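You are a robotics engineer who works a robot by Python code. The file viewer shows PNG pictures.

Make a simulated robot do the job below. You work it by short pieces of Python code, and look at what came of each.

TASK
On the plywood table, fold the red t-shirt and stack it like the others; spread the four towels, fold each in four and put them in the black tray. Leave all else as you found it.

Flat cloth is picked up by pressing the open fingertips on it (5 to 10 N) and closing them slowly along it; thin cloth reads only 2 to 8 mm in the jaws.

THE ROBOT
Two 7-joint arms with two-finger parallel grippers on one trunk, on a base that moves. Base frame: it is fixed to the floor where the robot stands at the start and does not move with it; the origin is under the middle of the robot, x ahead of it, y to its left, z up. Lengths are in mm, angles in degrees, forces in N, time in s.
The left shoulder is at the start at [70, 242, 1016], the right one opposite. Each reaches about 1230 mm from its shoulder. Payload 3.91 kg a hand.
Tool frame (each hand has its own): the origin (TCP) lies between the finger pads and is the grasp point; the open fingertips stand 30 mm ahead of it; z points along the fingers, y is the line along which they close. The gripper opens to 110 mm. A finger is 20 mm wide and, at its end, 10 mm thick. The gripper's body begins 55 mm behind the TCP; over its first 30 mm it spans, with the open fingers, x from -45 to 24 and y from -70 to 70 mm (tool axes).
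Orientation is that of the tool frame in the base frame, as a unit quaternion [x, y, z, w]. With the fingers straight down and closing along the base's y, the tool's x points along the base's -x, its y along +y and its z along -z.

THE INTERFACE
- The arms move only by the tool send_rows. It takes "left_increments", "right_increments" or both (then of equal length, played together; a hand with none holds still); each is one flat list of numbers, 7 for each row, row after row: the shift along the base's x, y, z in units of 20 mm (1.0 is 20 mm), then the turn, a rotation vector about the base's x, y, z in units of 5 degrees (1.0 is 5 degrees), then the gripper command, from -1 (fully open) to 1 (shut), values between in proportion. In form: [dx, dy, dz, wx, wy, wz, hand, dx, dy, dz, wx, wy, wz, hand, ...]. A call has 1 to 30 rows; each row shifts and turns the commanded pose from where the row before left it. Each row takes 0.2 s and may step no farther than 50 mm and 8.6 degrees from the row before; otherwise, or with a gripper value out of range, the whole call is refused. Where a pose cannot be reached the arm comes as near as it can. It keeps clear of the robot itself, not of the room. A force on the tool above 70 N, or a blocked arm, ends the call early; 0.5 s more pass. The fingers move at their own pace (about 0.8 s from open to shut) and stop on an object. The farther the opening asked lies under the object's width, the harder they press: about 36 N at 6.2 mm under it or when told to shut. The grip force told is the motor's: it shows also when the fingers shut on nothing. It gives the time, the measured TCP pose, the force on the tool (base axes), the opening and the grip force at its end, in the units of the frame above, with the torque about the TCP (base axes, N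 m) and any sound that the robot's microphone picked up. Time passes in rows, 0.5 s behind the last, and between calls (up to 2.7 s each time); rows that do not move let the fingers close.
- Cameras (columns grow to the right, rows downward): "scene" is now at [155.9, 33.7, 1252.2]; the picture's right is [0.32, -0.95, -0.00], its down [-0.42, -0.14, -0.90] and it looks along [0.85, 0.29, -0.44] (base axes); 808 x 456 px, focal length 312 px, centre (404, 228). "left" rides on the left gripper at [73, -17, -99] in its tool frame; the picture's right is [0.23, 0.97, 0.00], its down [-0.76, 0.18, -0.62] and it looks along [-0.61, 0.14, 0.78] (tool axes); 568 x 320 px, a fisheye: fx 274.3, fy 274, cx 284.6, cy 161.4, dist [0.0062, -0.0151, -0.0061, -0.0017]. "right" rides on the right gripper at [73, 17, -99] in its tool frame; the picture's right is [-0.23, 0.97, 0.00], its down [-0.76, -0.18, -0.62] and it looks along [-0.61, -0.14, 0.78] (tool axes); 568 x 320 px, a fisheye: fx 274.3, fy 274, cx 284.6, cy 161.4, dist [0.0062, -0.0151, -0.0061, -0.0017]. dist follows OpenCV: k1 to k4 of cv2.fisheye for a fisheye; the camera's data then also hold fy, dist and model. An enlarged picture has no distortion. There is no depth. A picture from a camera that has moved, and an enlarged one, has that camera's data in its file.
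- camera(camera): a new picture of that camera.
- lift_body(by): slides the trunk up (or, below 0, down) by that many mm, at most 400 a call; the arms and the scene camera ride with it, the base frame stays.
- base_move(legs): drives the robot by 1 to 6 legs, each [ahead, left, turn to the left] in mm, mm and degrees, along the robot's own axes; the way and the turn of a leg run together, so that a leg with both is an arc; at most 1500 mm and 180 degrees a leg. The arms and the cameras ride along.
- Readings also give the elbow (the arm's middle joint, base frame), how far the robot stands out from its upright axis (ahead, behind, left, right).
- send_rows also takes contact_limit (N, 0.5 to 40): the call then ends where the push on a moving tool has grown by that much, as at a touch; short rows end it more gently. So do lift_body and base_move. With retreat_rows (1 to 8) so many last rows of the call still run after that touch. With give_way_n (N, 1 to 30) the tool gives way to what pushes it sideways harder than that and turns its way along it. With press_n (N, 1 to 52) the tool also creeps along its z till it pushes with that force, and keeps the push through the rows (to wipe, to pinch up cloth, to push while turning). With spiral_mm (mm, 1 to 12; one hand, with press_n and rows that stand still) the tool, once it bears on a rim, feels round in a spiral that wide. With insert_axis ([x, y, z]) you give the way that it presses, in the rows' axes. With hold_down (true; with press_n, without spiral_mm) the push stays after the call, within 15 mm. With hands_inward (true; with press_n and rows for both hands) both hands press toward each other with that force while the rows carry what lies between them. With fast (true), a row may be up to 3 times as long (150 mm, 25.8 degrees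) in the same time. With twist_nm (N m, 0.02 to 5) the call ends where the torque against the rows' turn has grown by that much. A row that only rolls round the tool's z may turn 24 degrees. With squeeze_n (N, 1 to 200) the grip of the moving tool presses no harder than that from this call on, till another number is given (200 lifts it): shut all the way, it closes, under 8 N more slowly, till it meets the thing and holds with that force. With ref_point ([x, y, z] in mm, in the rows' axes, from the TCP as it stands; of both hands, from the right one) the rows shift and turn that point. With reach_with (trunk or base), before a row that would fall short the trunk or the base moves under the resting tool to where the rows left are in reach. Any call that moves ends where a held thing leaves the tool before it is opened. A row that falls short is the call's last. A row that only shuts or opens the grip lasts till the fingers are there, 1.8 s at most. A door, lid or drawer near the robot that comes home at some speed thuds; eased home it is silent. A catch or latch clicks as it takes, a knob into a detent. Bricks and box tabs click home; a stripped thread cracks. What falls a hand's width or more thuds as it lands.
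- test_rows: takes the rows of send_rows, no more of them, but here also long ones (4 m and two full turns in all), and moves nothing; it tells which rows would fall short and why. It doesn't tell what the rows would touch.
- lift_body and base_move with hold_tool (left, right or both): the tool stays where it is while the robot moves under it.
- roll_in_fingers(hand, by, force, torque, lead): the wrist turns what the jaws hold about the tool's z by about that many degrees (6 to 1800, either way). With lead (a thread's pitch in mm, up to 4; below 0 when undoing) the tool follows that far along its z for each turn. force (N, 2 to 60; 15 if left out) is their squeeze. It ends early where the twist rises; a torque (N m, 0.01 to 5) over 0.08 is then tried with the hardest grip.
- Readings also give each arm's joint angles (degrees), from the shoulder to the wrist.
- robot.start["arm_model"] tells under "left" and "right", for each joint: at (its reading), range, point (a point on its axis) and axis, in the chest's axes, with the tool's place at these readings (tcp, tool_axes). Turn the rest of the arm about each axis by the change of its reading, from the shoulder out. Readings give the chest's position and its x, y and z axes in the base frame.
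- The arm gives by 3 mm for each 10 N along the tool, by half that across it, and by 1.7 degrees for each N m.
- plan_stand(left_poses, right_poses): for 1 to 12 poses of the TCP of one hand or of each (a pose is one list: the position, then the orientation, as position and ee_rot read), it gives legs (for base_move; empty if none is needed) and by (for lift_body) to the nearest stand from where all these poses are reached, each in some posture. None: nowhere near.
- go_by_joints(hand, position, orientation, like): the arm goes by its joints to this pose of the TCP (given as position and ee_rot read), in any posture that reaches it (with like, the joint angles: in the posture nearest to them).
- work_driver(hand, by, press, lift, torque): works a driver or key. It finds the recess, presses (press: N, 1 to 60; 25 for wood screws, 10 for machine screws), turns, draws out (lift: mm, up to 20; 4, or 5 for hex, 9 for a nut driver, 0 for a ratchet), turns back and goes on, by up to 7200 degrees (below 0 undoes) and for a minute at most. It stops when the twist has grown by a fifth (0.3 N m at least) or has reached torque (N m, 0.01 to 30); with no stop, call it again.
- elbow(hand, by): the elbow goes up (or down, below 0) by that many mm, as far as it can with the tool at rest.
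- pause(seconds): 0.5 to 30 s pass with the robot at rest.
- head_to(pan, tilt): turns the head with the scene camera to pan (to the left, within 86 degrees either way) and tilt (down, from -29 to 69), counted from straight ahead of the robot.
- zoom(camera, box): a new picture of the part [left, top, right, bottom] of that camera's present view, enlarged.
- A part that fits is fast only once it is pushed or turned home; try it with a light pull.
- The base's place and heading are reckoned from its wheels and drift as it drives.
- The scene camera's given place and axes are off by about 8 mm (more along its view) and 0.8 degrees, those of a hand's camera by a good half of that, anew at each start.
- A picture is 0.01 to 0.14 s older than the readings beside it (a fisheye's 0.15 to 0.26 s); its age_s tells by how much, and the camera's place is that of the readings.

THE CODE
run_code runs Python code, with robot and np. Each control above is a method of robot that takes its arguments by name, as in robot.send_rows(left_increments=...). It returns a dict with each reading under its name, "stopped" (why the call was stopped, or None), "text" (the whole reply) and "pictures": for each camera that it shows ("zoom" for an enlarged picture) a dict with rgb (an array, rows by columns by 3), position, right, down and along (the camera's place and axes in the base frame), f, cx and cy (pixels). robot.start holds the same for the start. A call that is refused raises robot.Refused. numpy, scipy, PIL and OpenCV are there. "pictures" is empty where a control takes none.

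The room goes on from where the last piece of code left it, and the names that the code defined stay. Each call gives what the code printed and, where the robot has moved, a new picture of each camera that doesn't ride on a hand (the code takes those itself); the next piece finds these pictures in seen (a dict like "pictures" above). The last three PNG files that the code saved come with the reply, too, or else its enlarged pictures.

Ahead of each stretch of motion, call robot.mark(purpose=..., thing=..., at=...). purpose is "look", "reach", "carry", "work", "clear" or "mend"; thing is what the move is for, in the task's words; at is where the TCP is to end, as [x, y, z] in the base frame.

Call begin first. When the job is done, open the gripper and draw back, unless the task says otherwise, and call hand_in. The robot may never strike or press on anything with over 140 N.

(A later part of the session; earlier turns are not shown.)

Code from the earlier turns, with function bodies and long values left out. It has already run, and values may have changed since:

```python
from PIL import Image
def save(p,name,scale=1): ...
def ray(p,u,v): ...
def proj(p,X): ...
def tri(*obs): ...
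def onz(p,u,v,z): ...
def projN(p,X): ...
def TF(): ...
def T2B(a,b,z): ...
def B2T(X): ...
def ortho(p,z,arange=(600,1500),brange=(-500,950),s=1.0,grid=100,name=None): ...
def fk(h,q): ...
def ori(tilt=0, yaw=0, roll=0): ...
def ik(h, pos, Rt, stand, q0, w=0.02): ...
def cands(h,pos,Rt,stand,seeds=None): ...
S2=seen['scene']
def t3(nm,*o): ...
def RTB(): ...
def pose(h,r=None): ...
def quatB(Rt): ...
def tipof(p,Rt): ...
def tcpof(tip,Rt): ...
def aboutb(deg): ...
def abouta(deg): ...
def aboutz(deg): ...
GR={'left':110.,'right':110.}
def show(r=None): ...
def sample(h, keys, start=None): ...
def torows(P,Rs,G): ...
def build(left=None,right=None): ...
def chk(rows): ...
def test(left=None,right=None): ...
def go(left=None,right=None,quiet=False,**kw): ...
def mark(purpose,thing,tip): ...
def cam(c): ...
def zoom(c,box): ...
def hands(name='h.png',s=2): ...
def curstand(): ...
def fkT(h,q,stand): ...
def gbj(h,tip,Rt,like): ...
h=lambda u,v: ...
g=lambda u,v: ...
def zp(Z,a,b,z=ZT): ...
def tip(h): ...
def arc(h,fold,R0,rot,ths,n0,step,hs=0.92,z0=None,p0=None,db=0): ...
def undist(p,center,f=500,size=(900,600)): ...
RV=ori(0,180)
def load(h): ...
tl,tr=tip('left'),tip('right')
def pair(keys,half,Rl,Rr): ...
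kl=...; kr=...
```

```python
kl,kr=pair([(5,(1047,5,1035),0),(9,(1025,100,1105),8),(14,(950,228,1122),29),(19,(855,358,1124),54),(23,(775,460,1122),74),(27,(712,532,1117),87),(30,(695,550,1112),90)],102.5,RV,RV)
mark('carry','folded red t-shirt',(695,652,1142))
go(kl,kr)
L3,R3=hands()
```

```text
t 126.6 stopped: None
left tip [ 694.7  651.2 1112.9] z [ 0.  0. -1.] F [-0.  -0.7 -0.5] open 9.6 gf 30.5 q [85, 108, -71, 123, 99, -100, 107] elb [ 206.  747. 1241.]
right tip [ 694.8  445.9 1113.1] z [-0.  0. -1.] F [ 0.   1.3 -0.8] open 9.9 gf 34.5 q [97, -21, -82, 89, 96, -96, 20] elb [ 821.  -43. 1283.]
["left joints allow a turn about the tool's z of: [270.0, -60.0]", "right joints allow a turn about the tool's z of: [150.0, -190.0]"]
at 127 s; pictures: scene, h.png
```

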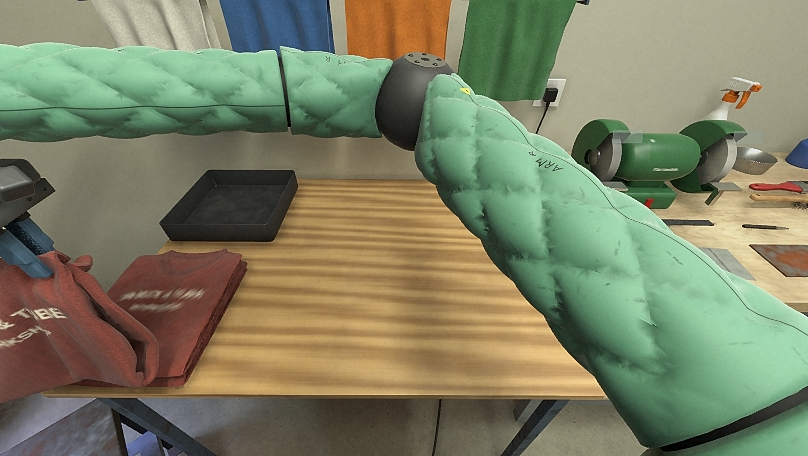

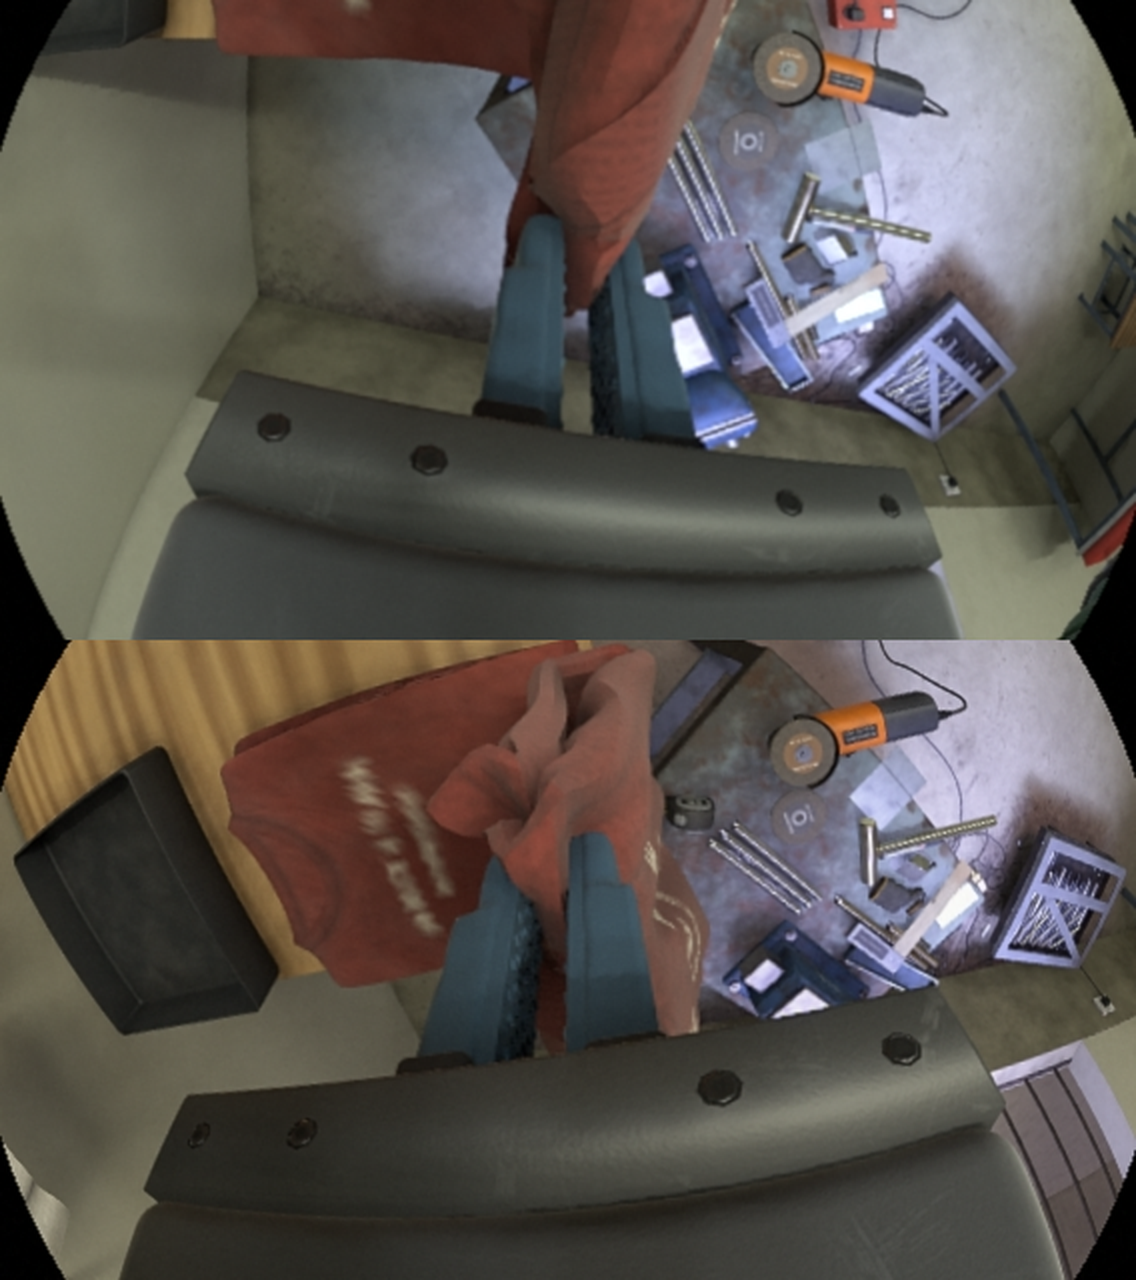

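```python
kl,kr=pair([(3,(674,551,1096),90),(6,(720,551,1066),90),(10,(800,551,1000),90),(14,(875,551,920),90),(17,(918,551,868),90),(20,(936,551,842),90)],102.5,RV,RV)
mark('carry','folded red t-shirt',(936,653,872))
test(kl,kr);go(kl,kr)
L3,R3=hands()
Z=zoom('scene',[20,220,300,400]);save(Z,'a.png',1.5)
```

```text
left 20 rows, max step 28.4 max turn 0.1
right 20 rows, max step 28.4 max turn 0.0
every row is in reach
t 131.6 stopped: None
left tip [935.7 653.2 841.8] z [-0.01 -0.   -1.  ] F [-0.6 -0.5  0.3] open 9.6 gf 29.8 q [72, 82, -86, 97, 85, -77, 107] elb [ 451.  749. 1185.]
right tip [935.8 449.  842.1] z [ 0.01 -0.01 -1.  ] F [-0.5  0.5  0.7] open 9.9 gf 33.9 q [82, -21, -98, 61, 85, -82, -8] elb [ 819.  -41. 1143.]
["left joints allow a turn about the tool's z of: [270.0, -60.0]", "right joints allow a turn about the tool's z of: [180.0, -160.0]"]
at 133 s; pictures: scene, h.png, a.png
```

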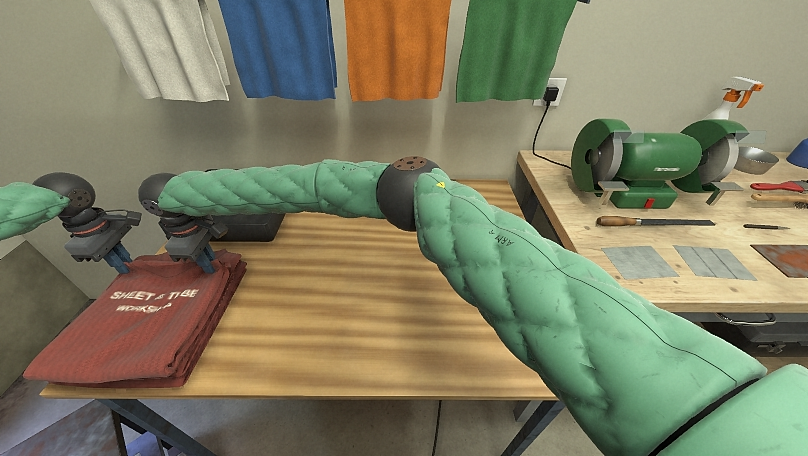

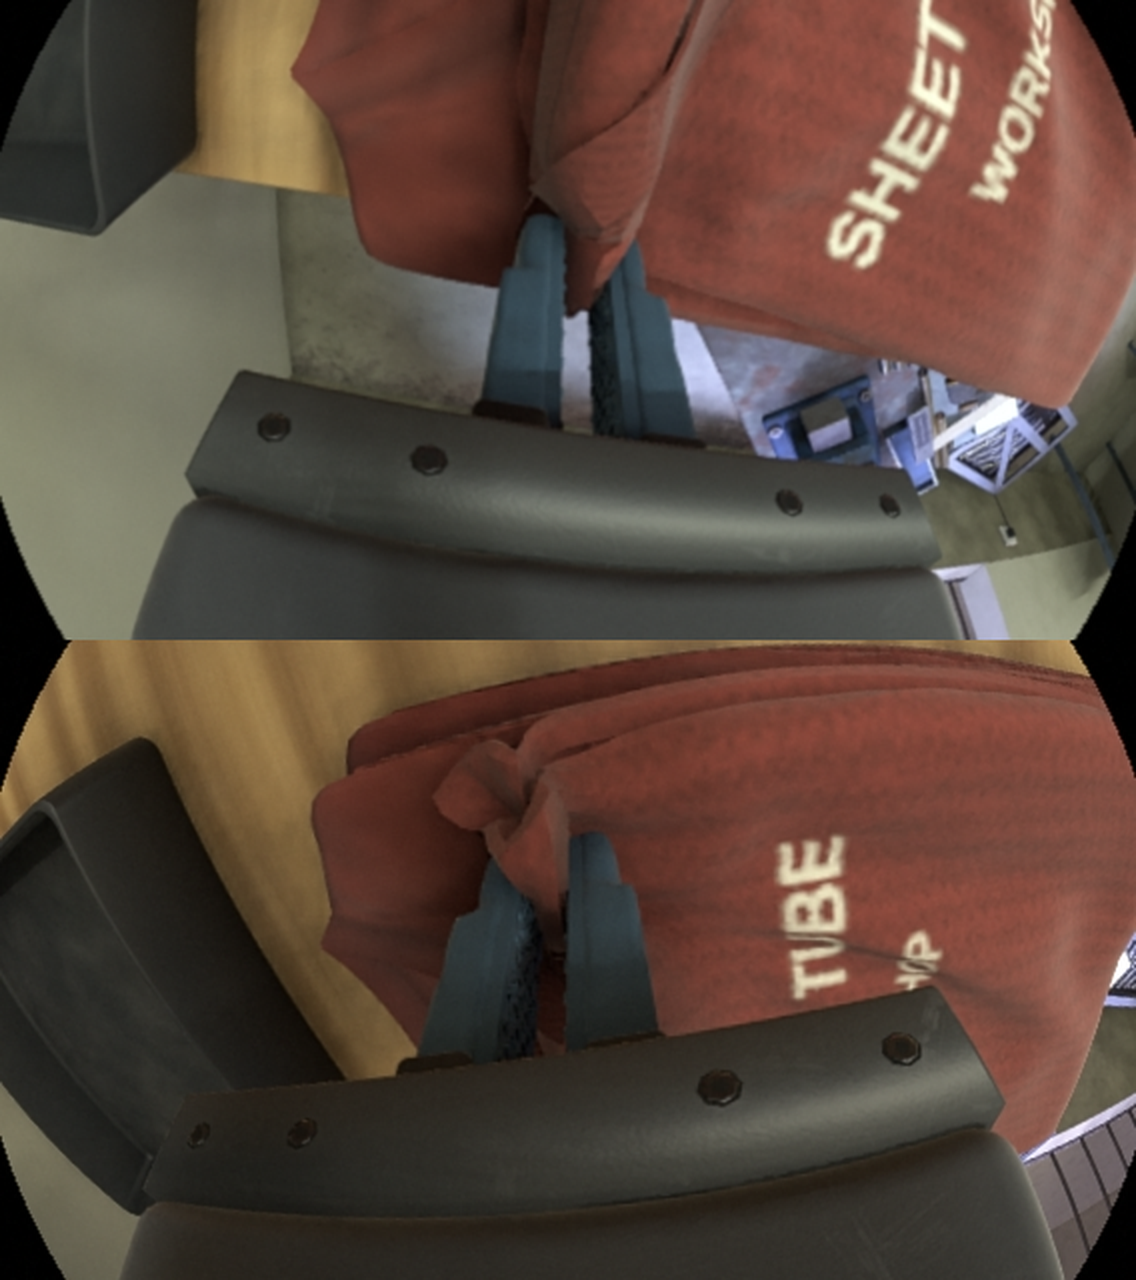

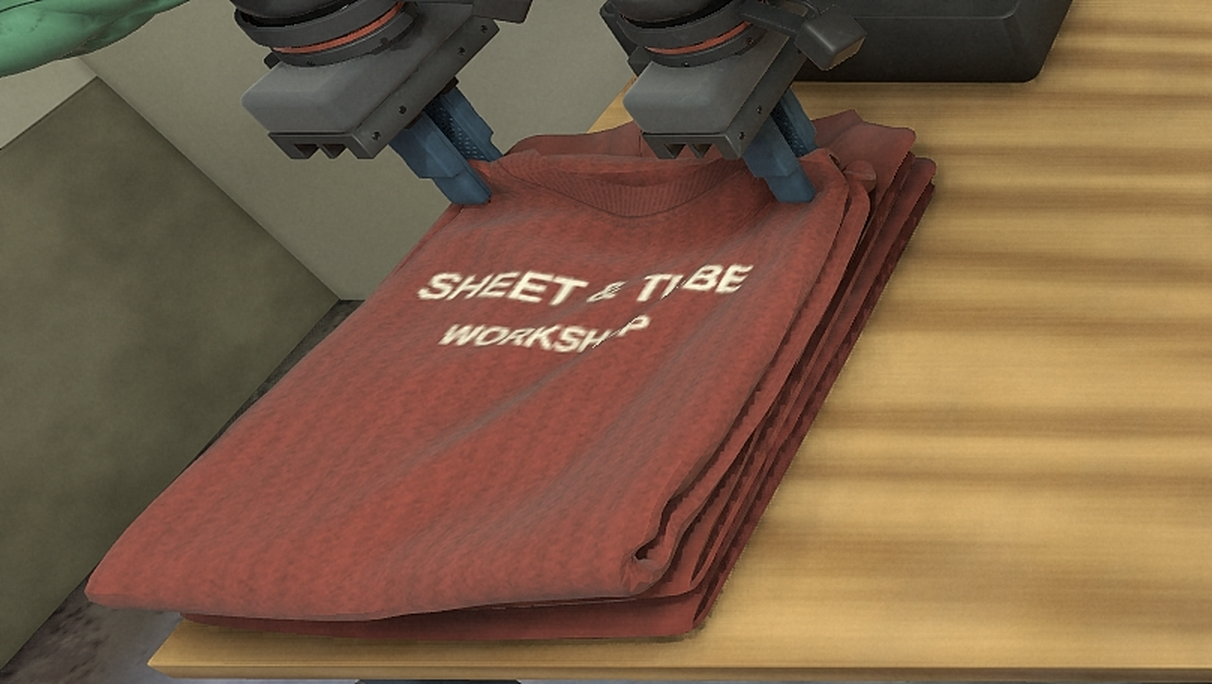

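```python
a=ortho(Z,828,arange=(620,1080),brange=(360,760),s=1.6,grid=50);b=ortho(S2,813,arange=(620,1080),brange=(360,760),s=1.6,grid=50)
Image.fromarray(np.hstack([a,b])).save('a.png')
a=ortho(L3,830,arange=(620,1080),brange=(360,760),s=1.6,grid=50);b=ortho(R3,830,arange=(620,1080),brange=(360,760),s=1.6,grid=50)
Image.fromarray(np.hstack([a,b])).save('b.png')
```

```text
at 133 s; pictures: a.png, b.png
```

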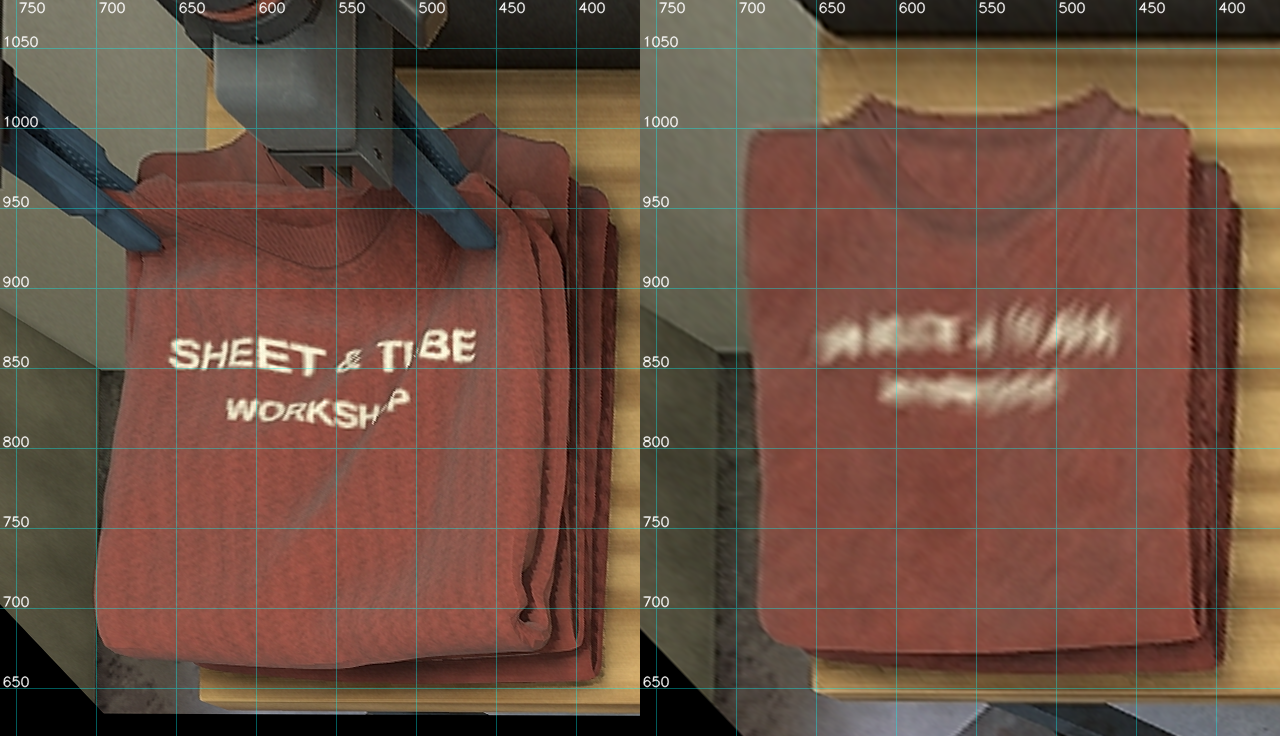

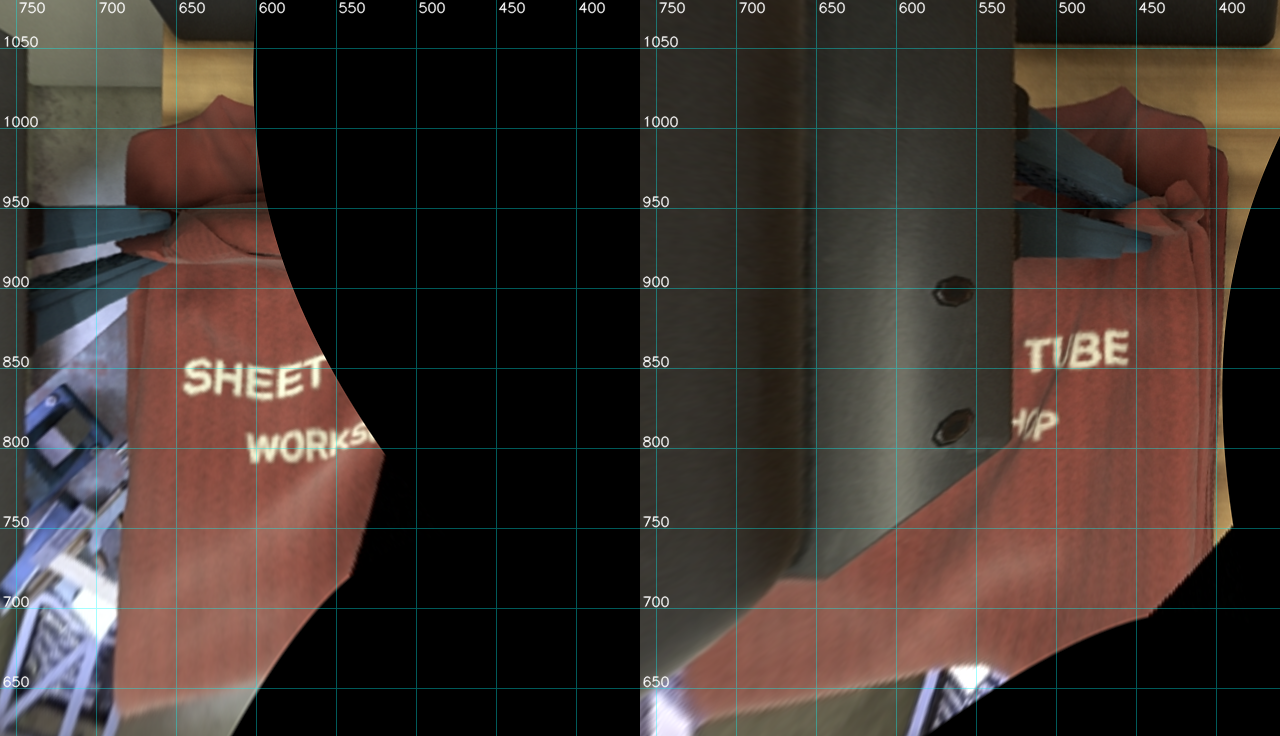

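```python
mark('carry','folded red t-shirt',(942,651,858))
tl,tr=tip('left'),tip('right')
go([(2,tl+[6,-2,-3]),(8,None)],[(2,tr+[6,-2,-3]),(8,None)],press_n=3)
```

```text
t 134.9 stopped: None
left tip [942.3 651.  836.7] z [-0.01 -0.   -1.  ] F [-1.4 -0.4  2.2] open 9.6 gf 30.9 q [72, 81, -86, 96, 85, -77, 107] elb [ 459.  748. 1181.]
right tip [941.5 446.5 839.2] z [ 0.   -0.01 -1.  ] F [-1.3  1.3  1.4] open 9.9 gf 34.7 q [82, -21, -98, 60, 85, -82, -9] elb [ 819.  -41. 1140.]
["left joints allow a turn about the tool's z of: [270.0, -60.0]", "right joints allow a turn about the tool's z of: [180.0, -160.0]"]
at 135 s; pictures: scene
```

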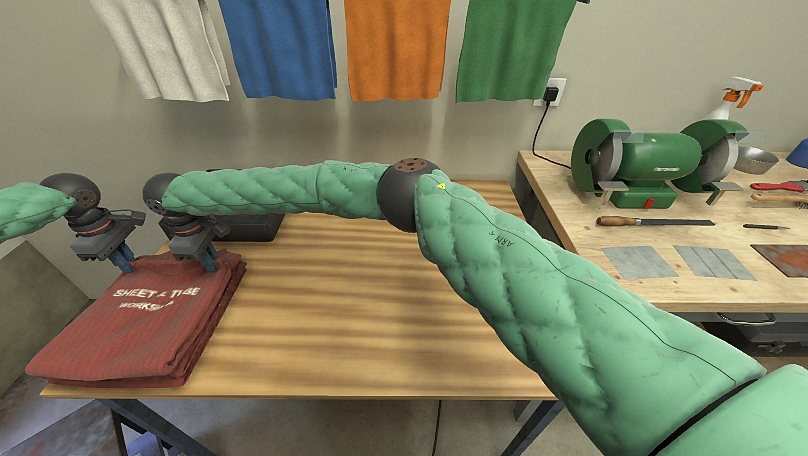

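```python
mark('clear','folded red t-shirt',(965,651,920))
tl,tr=tip('left'),tip('right')
GR['left']=GR['right']=8
go([(8,tl+[27,0,0],None,64)],[(8,tr+[27,0,0],None,64)],press_n=3)
tl,tr=tip('left'),tip('right')
go([(2,tl+[0,0,15]),(5,tl+[-5,0,65])],[(2,tr+[0,0,15]),(5,tr+[-5,0,65])])
L3,R3=hands()
Z=zoom('scene',[20,220,300,400]);save(Z,'a.png',1.5)
```

```text
t 137.3 stopped: None
left tip [968.7 651.6 833.2] z [-0.01  0.   -1.  ] F [-0.4 -0.1  0.6] open 64.5 gf 0.0 q [72, 78, -85, 93, 85, -78, 106] elb [ 482.  741. 1174.]
right tip [968.5 446.6 835.3] z [-0.   -0.01 -1.  ] F [-0.8  0.4  0.5] open 64.0 gf 0.2 q [81, -22, -97, 55, 85, -82, -13] elb [ 815.  -34. 1136.]
["left joints allow a turn about the tool's z of: [270.0, -60.0]", "right joints allow a turn about the tool's z of: [180.0, -150.0]"]
t 138.8 stopped: None
left tip [964.6 651.6 897.7] z [-0.  0. -1.] F [ 0.1 -0.1 -0.3] open 64.5 gf 0.2 q [75, 80, -82, 95, 86, -84, 106] elb [ 470.  745. 1187.]
right tip [963.3 446.  899.7] z [ 0.   -0.01 -1.  ] F [ 0.1  0.5 -0.1] open 63.7 gf 0.1 q [85, -21, -94, 58, 87, -85, -11] elb [ 823.  -42. 1172.]
["left joints allow a turn about the tool's z of: [270.0, -60.0]", "right joints allow a turn about the tool's z of: [180.0, -160.0]"]
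at 139 s; pictures: scene, h.png, a.png
```

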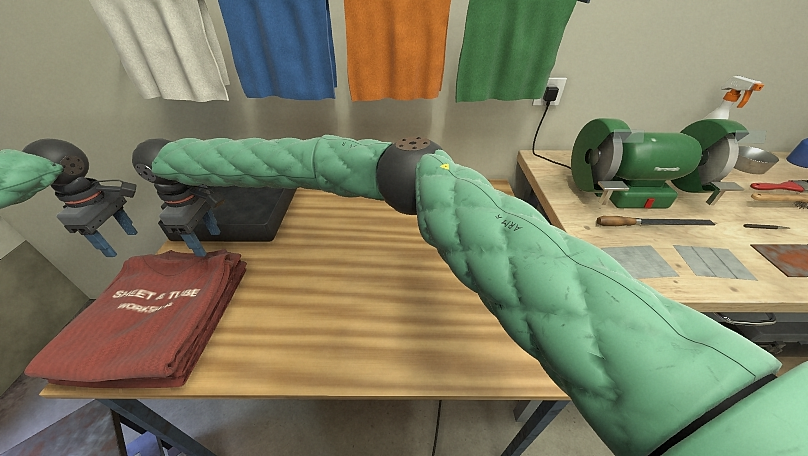

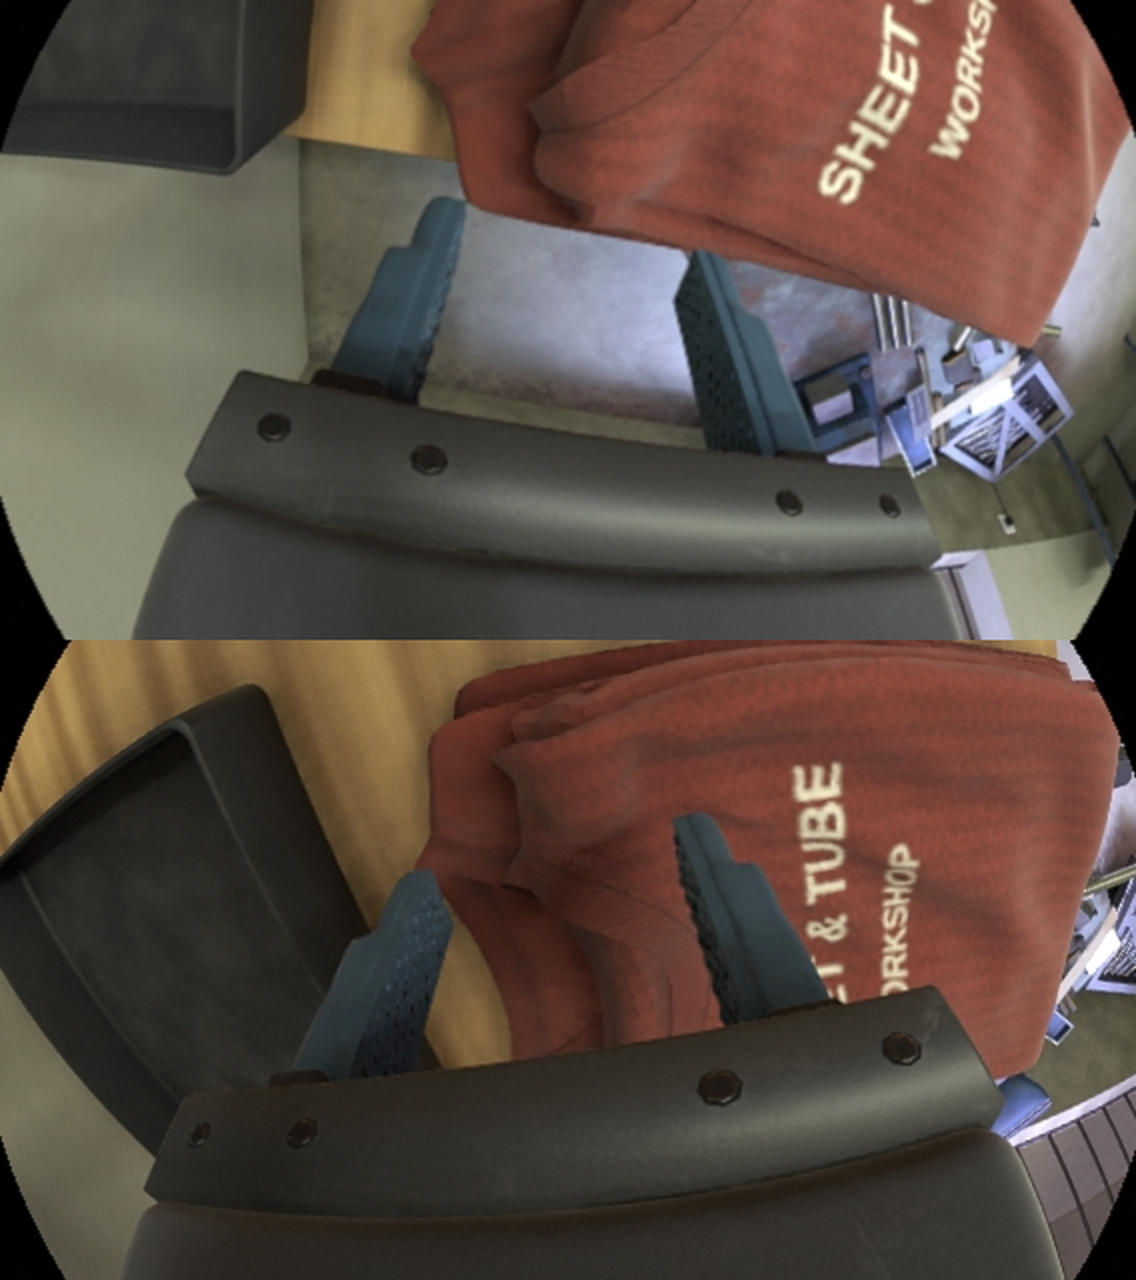

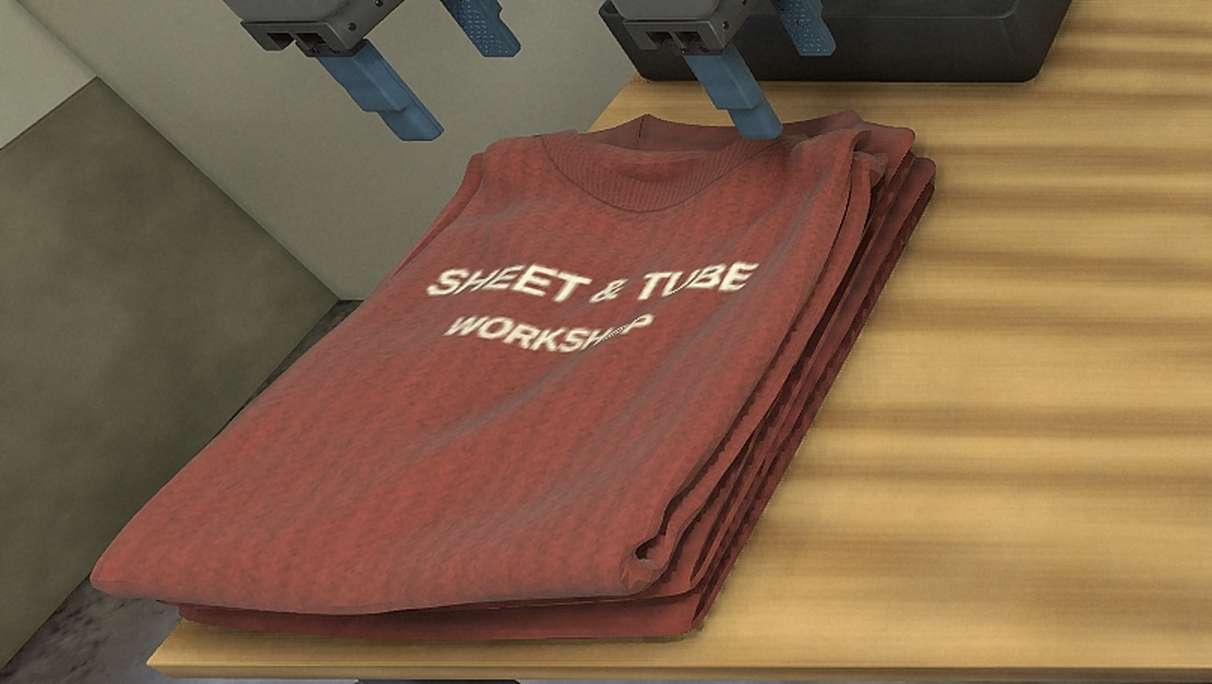

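```python
save(zoom('scene',[190,240,260,280]),'a.png',1.5)
save(zoom('right',[190,0,370,200]),'b.png',1.8)
save(zoom('left',[200,0,400,140]),'c.png',1.8)
```

```text
at 139 s; pictures: a.png, b.png, c.png
```

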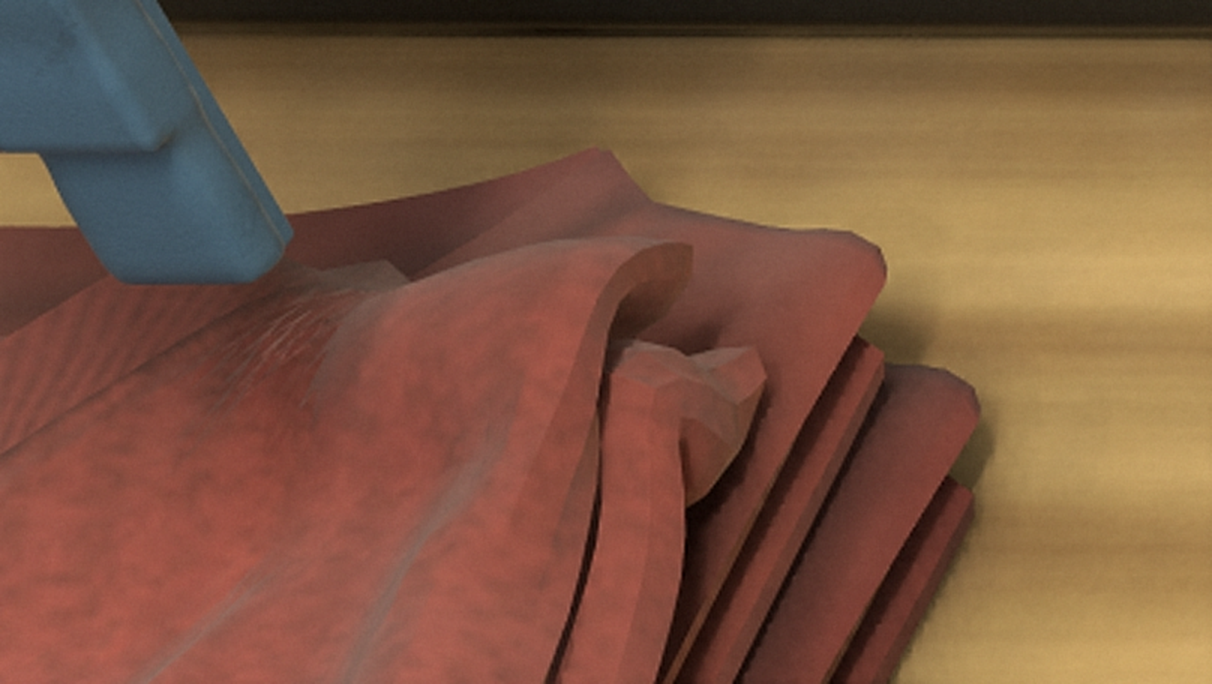

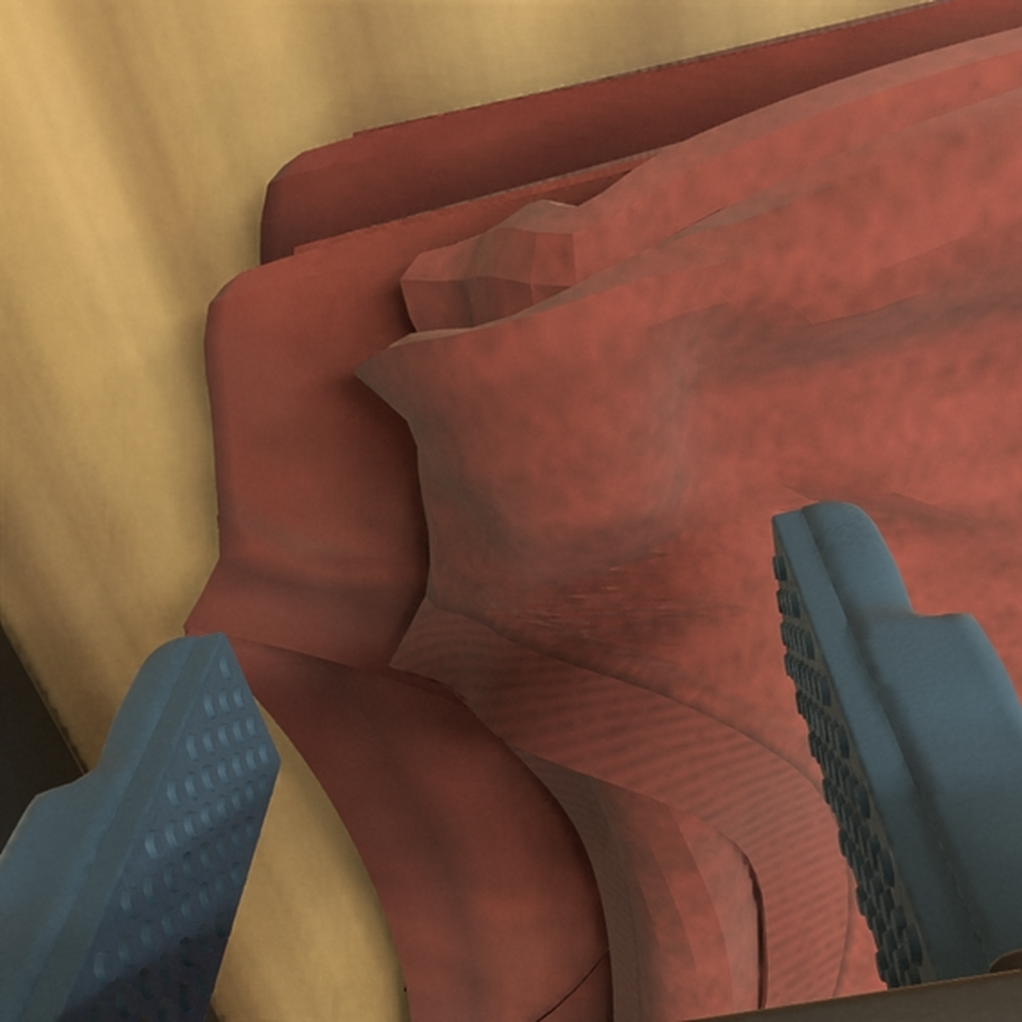

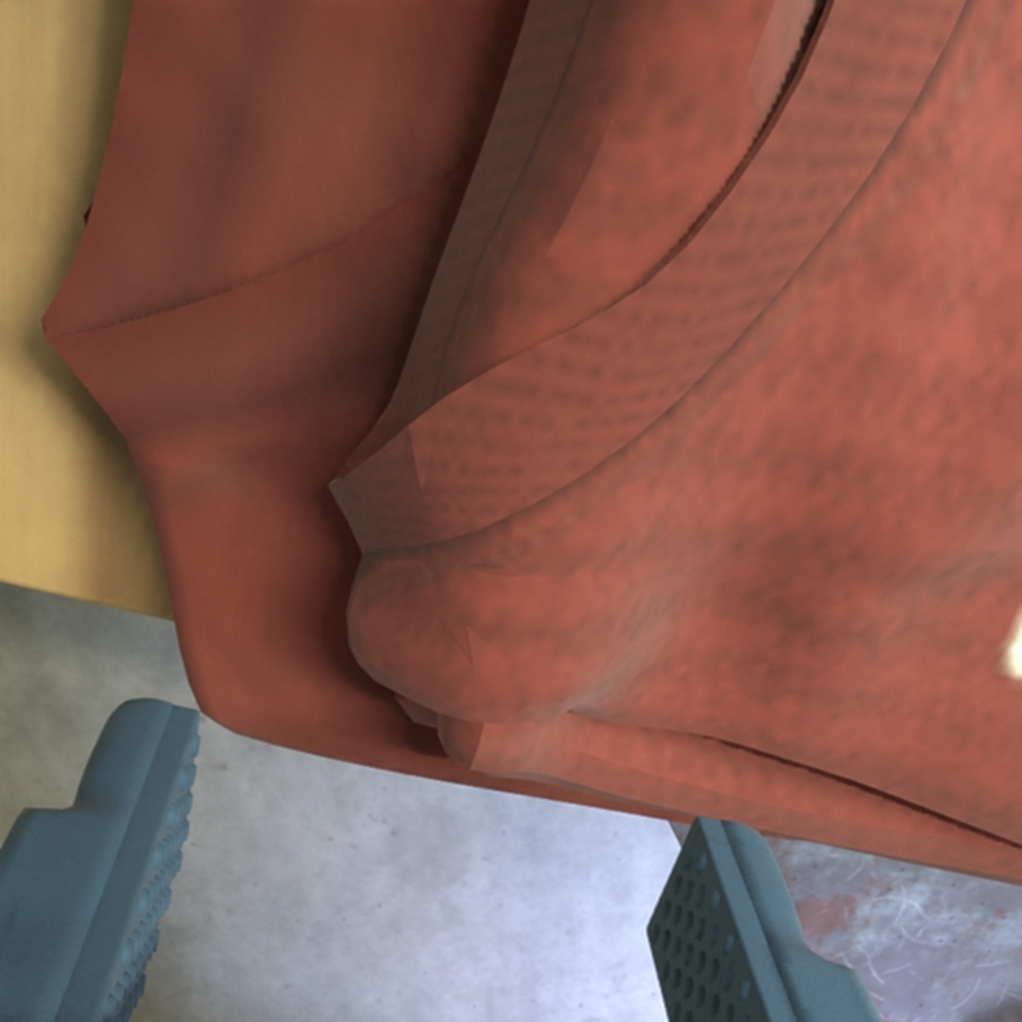

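```python
Za=zoom('scene',[190,240,260,280]);Zb=zoom('right',[190,0,370,200]);Zc=zoom('left',[200,0,400,140]);Zd=zoom('scene',[110,240,180,280])
t3('top corner',(Za,692/1.5,245/1.5),(Zb,356/1.8,372/1.8))
t3('hem corner',(Za,762/1.5,360/1.5),(Zb,403/1.8,278/1.8))
t3('stack corner',(Za,884/1.5,262/1.5),(Zb,213/1.8,298/1.8))
t3('stack collar tip',(Za,603/1.5,149/1.5),(Zb,186/1.8,630/1.8))
t3('my collar tip',(Za,390/1.5,262/1.5),(Zb,391/1.8,666/1.8))
save(Zd,'a.png',1.5)
```

```text
top corner [985. 428. 833.] [4.4, 4.4]
hem corner [976. 420. 817.] [4.3, 4.3]
stack corner [1011.  418.  804.] [5.2, 5.2]
stack collar tip [1050.  485.  788.] [4.7, 4.7]
my collar tip [1004.  493.  808.] [3.3, 3.3]
at 139 s; pictures: a.png
```

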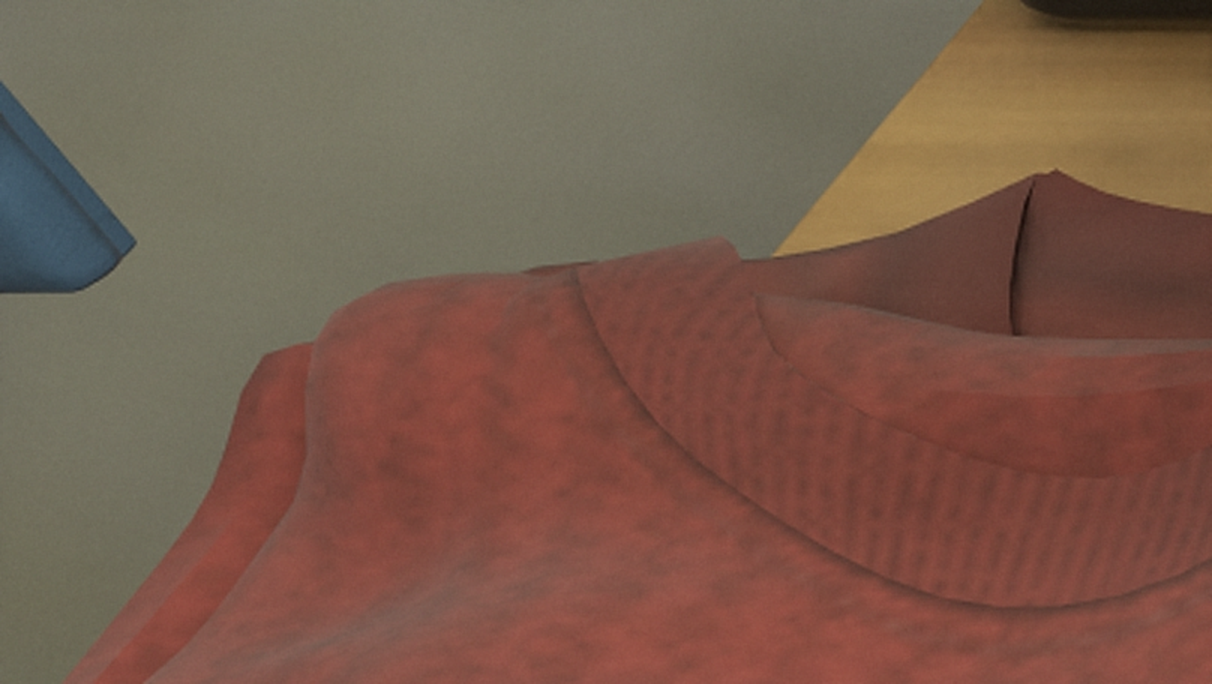

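```python
mark('mend','folded red t-shirt, smooth the collar end',(980,655,866))
go([(4,(952,654,858),None,12),(6,(957,654,842))],[(4,(954,446,858),None,12),(6,(959,446,843))],quiet=True)
go([(4,None)],[(4,None)],press_n=2.5)
tl,tr=tip('left'),tip('right')
go([(5,tl+[24,0,0])],[(5,tr+[22,0,0])],press_n=2.5)
tl,tr=tip('left'),tip('right')
mark('clear','folded red t-shirt',(960,600,950))
go([(2,tl+[0,0,18]),(6,tl+[-20,-30,90],None,30)],[(2,tr+[0,0,18]),(6,tr+[-20,-40,90],None,30)])
L3,R3=hands()
Z=zoom('scene',[20,220,300,400]);save(Z,'a.png',1.5)
```

```text
t 141.6 stopped: None
left tip [956.6 654.3 839.9] z [-0. -0. -1.] F [-0.  -0.1  0.7] open 12.5 gf 0.5 q [70, 80, -83, 95, 85, -78, 106] elb [ 468.  744. 1175.]
right tip [959.1 446.8 839.9] z [ 0.   -0.01 -1.  ] F [0.3 0.3 0.8] open 11.7 gf 0.0 q [81, -21, -97, 57, 84, -83, -11] elb [ 816.  -37. 1137.]
["left joints allow a turn about the tool's z of: [270.0, -60.0]", "right joints allow a turn about the tool's z of: [180.0, -160.0]"]
t 143.2 stopped: None
left tip [980.4 654.2 836.5] z [-0. -0. -1.] F [-0.6  0.1  1. ] open 12.5 gf 0.4 q [70, 77, -82, 91, 85, -79, 105] elb [ 490.  738. 1168.]
right tip [981.6 446.1 837.3] z [-0.   -0.01 -1.  ] F [-0.8  0.2  0.6] open 12.0 gf 0.4 q [81, -22, -96, 53, 84, -83, -14] elb [ 812.  -30. 1134.]
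["left joints allow a turn about the tool's z of: [270.0, -60.0]", "right joints allow a turn about the tool's z of: [190.0, -150.0]"]
t 145.8 stopped: None
left tip [960.2 624.  926.6] z [-0.  0. -1.] F [0.2 0.  0.1] open 30.4 gf 0.0 q [74, 80, -78, 99, 86, -87, 109] elb [ 469.  745. 1188.]
right tip [962.1 405.5 927.3] z [ 0.   -0.01 -1.  ] F [-0.1  0.3 -0.2] open 29.9 gf 0.1 q [84, -15, -89, 67, 83, -90, -8] elb [ 841.  -89. 1163.]
["left joints allow a turn about the tool's z of: [280.0, -60.0]", "right joints allow a turn about the tool's z of: [180.0, -160.0]"]
at 146 s; pictures: scene, h.png, a.png
```

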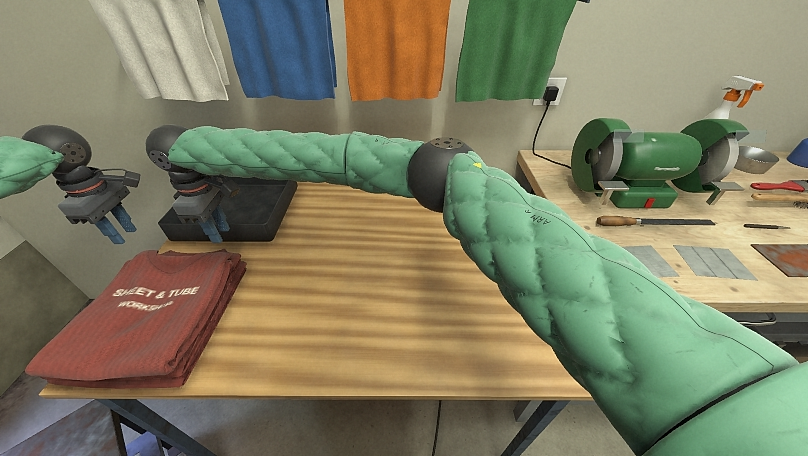

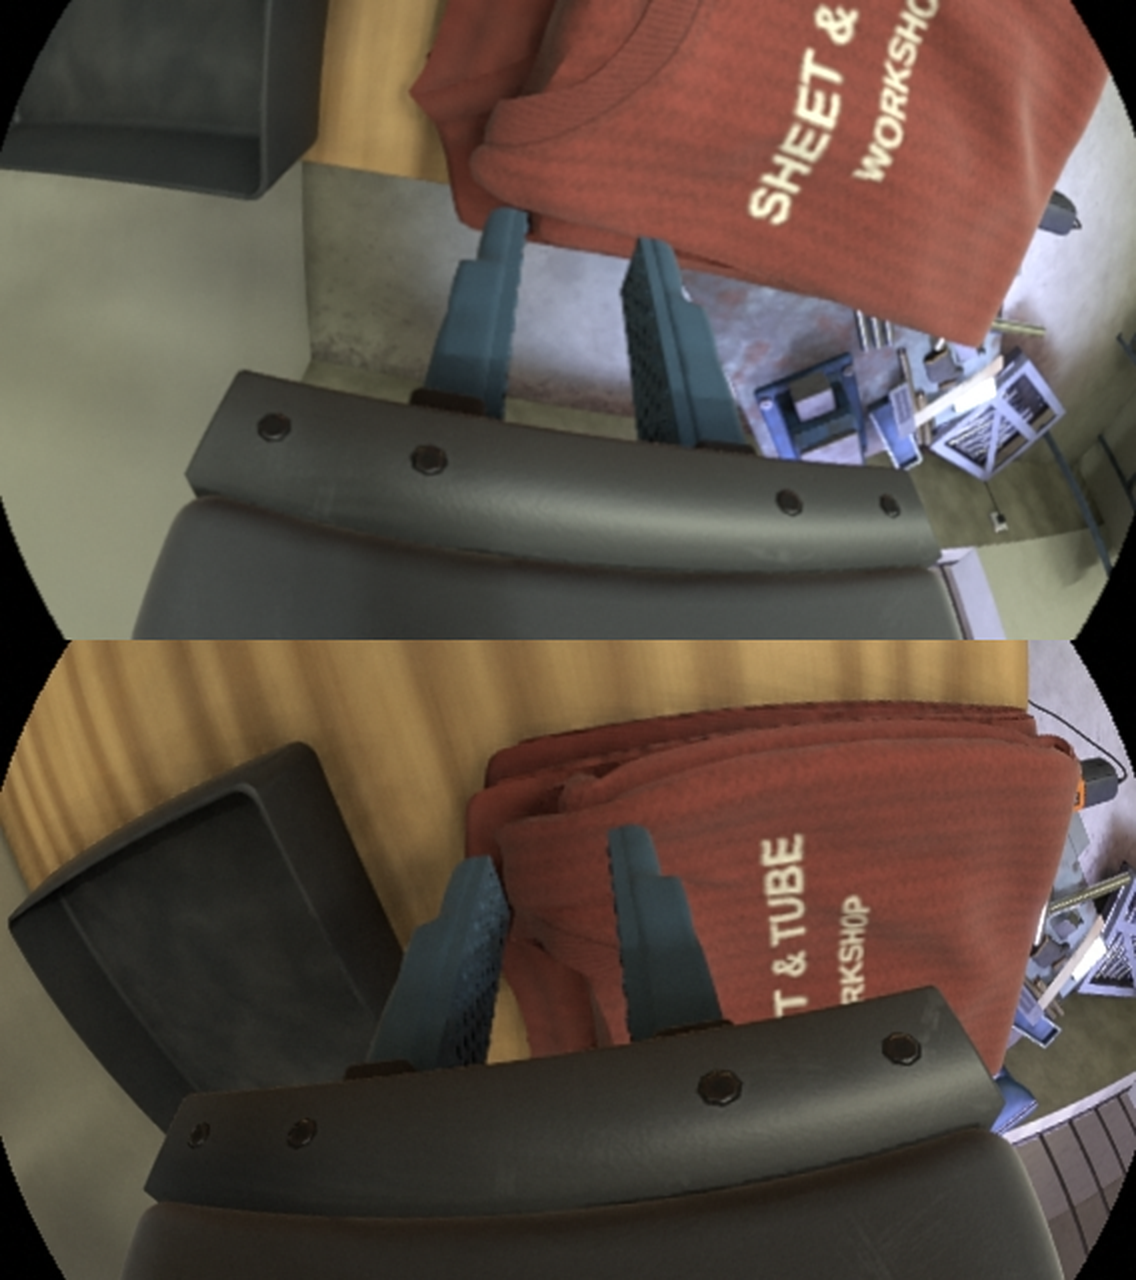

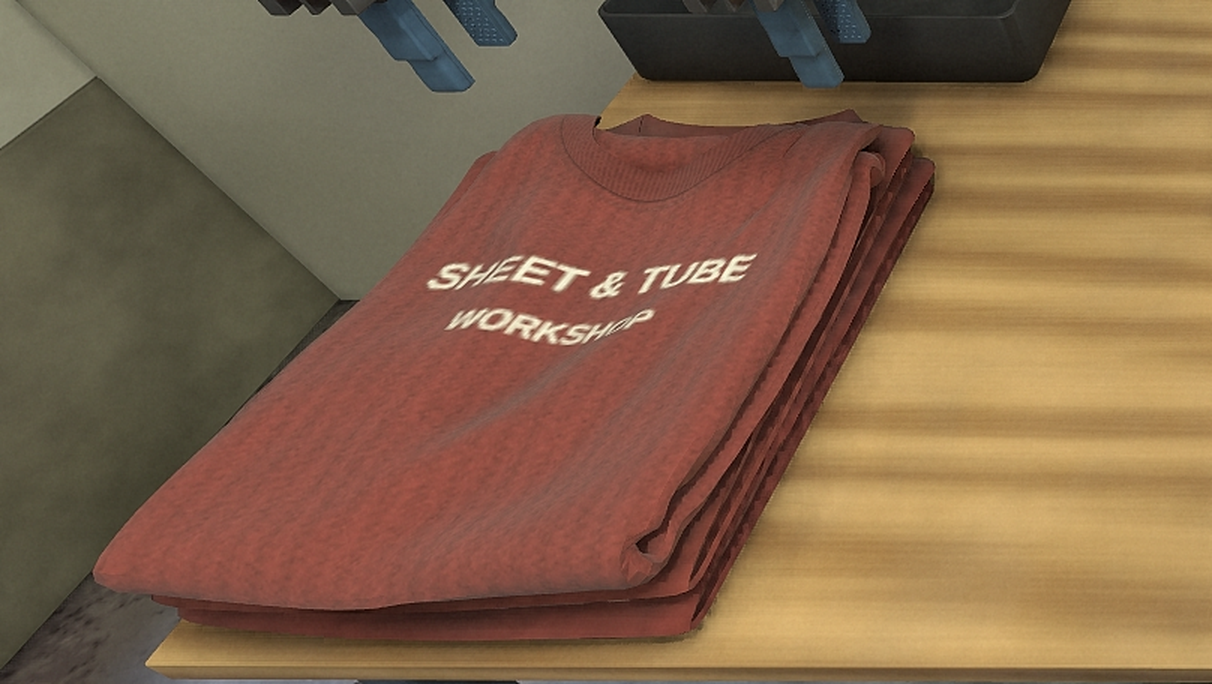

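```python
def handcam(h,tipT,Rt):
    p=dict(cam(h));Rb=RTB()@Rt;tcp=RTB()@tcpof(tipT,Rt);s=1 if h=='left' else -1
    p['position']=tcp+Rb@np.array([73,-17*s,-99.]);p['right']=Rb@np.array([0.2265*s,0.974,0]);p['down']=Rb@np.array([-0.762,0.177*s,-0.623]);p['along']=Rb@np.array([-0.607,0.141*s,0.782]);return p
Rc=handcam('right',(694.8,445.9,1113.1),aboutz(90)@RV);Lc=handcam('left',(694.7,651.2,1112.9),aboutz(90)@RV)
t3('grinder disc',(Lc,*h(788,69)),(Rc,*g(804,751)))
t3('grinder tail',(Lc,*h(946,113)),(Rc,*g(952,712)))
t3('rod end',(Lc,*h(930,238)),(Rc,*g(996,821)))
for z in (440,460,480): print(z,'cart corner',B2T(onz(Rc,*g(765,648),z)).round(),'edge',B2T(onz(Rc,*g(940,815),z)).round(),B2T(onz(Rc,*g(660,775),z)).round())
print('red box',B2T(onz(Lc,*h(865,10),100)).round())
Zt=zoom('scene',[140,150,320,252]);ZRt=zoom('right',[0,30,230,260]);ZLt=zoom('left',[0,0,180,110])
save(ZRt,'a.png',1.5);save(ZLt,'b.png',1.5)
```

```text
grinder disc [390. 642. 504.] [3.7, 3.7]
grinder tail [118. 598. 514.] [11.4, 11.4]
rod end [-52. 833. 451.] [1.0, 1.0]
440 cart corner [417. 494. 440.] edge [ 90. 812. 440.] [605. 668. 440.]
460 cart corner [424. 491. 460.] edge [105. 801. 460.] [607. 661. 460.]
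480 cart corner [430. 488. 480.] edge [119. 790. 480.] [609. 654. 480.]
red box [ 82. 480. 100.]
at 146 s; pictures: a.png, b.png
```

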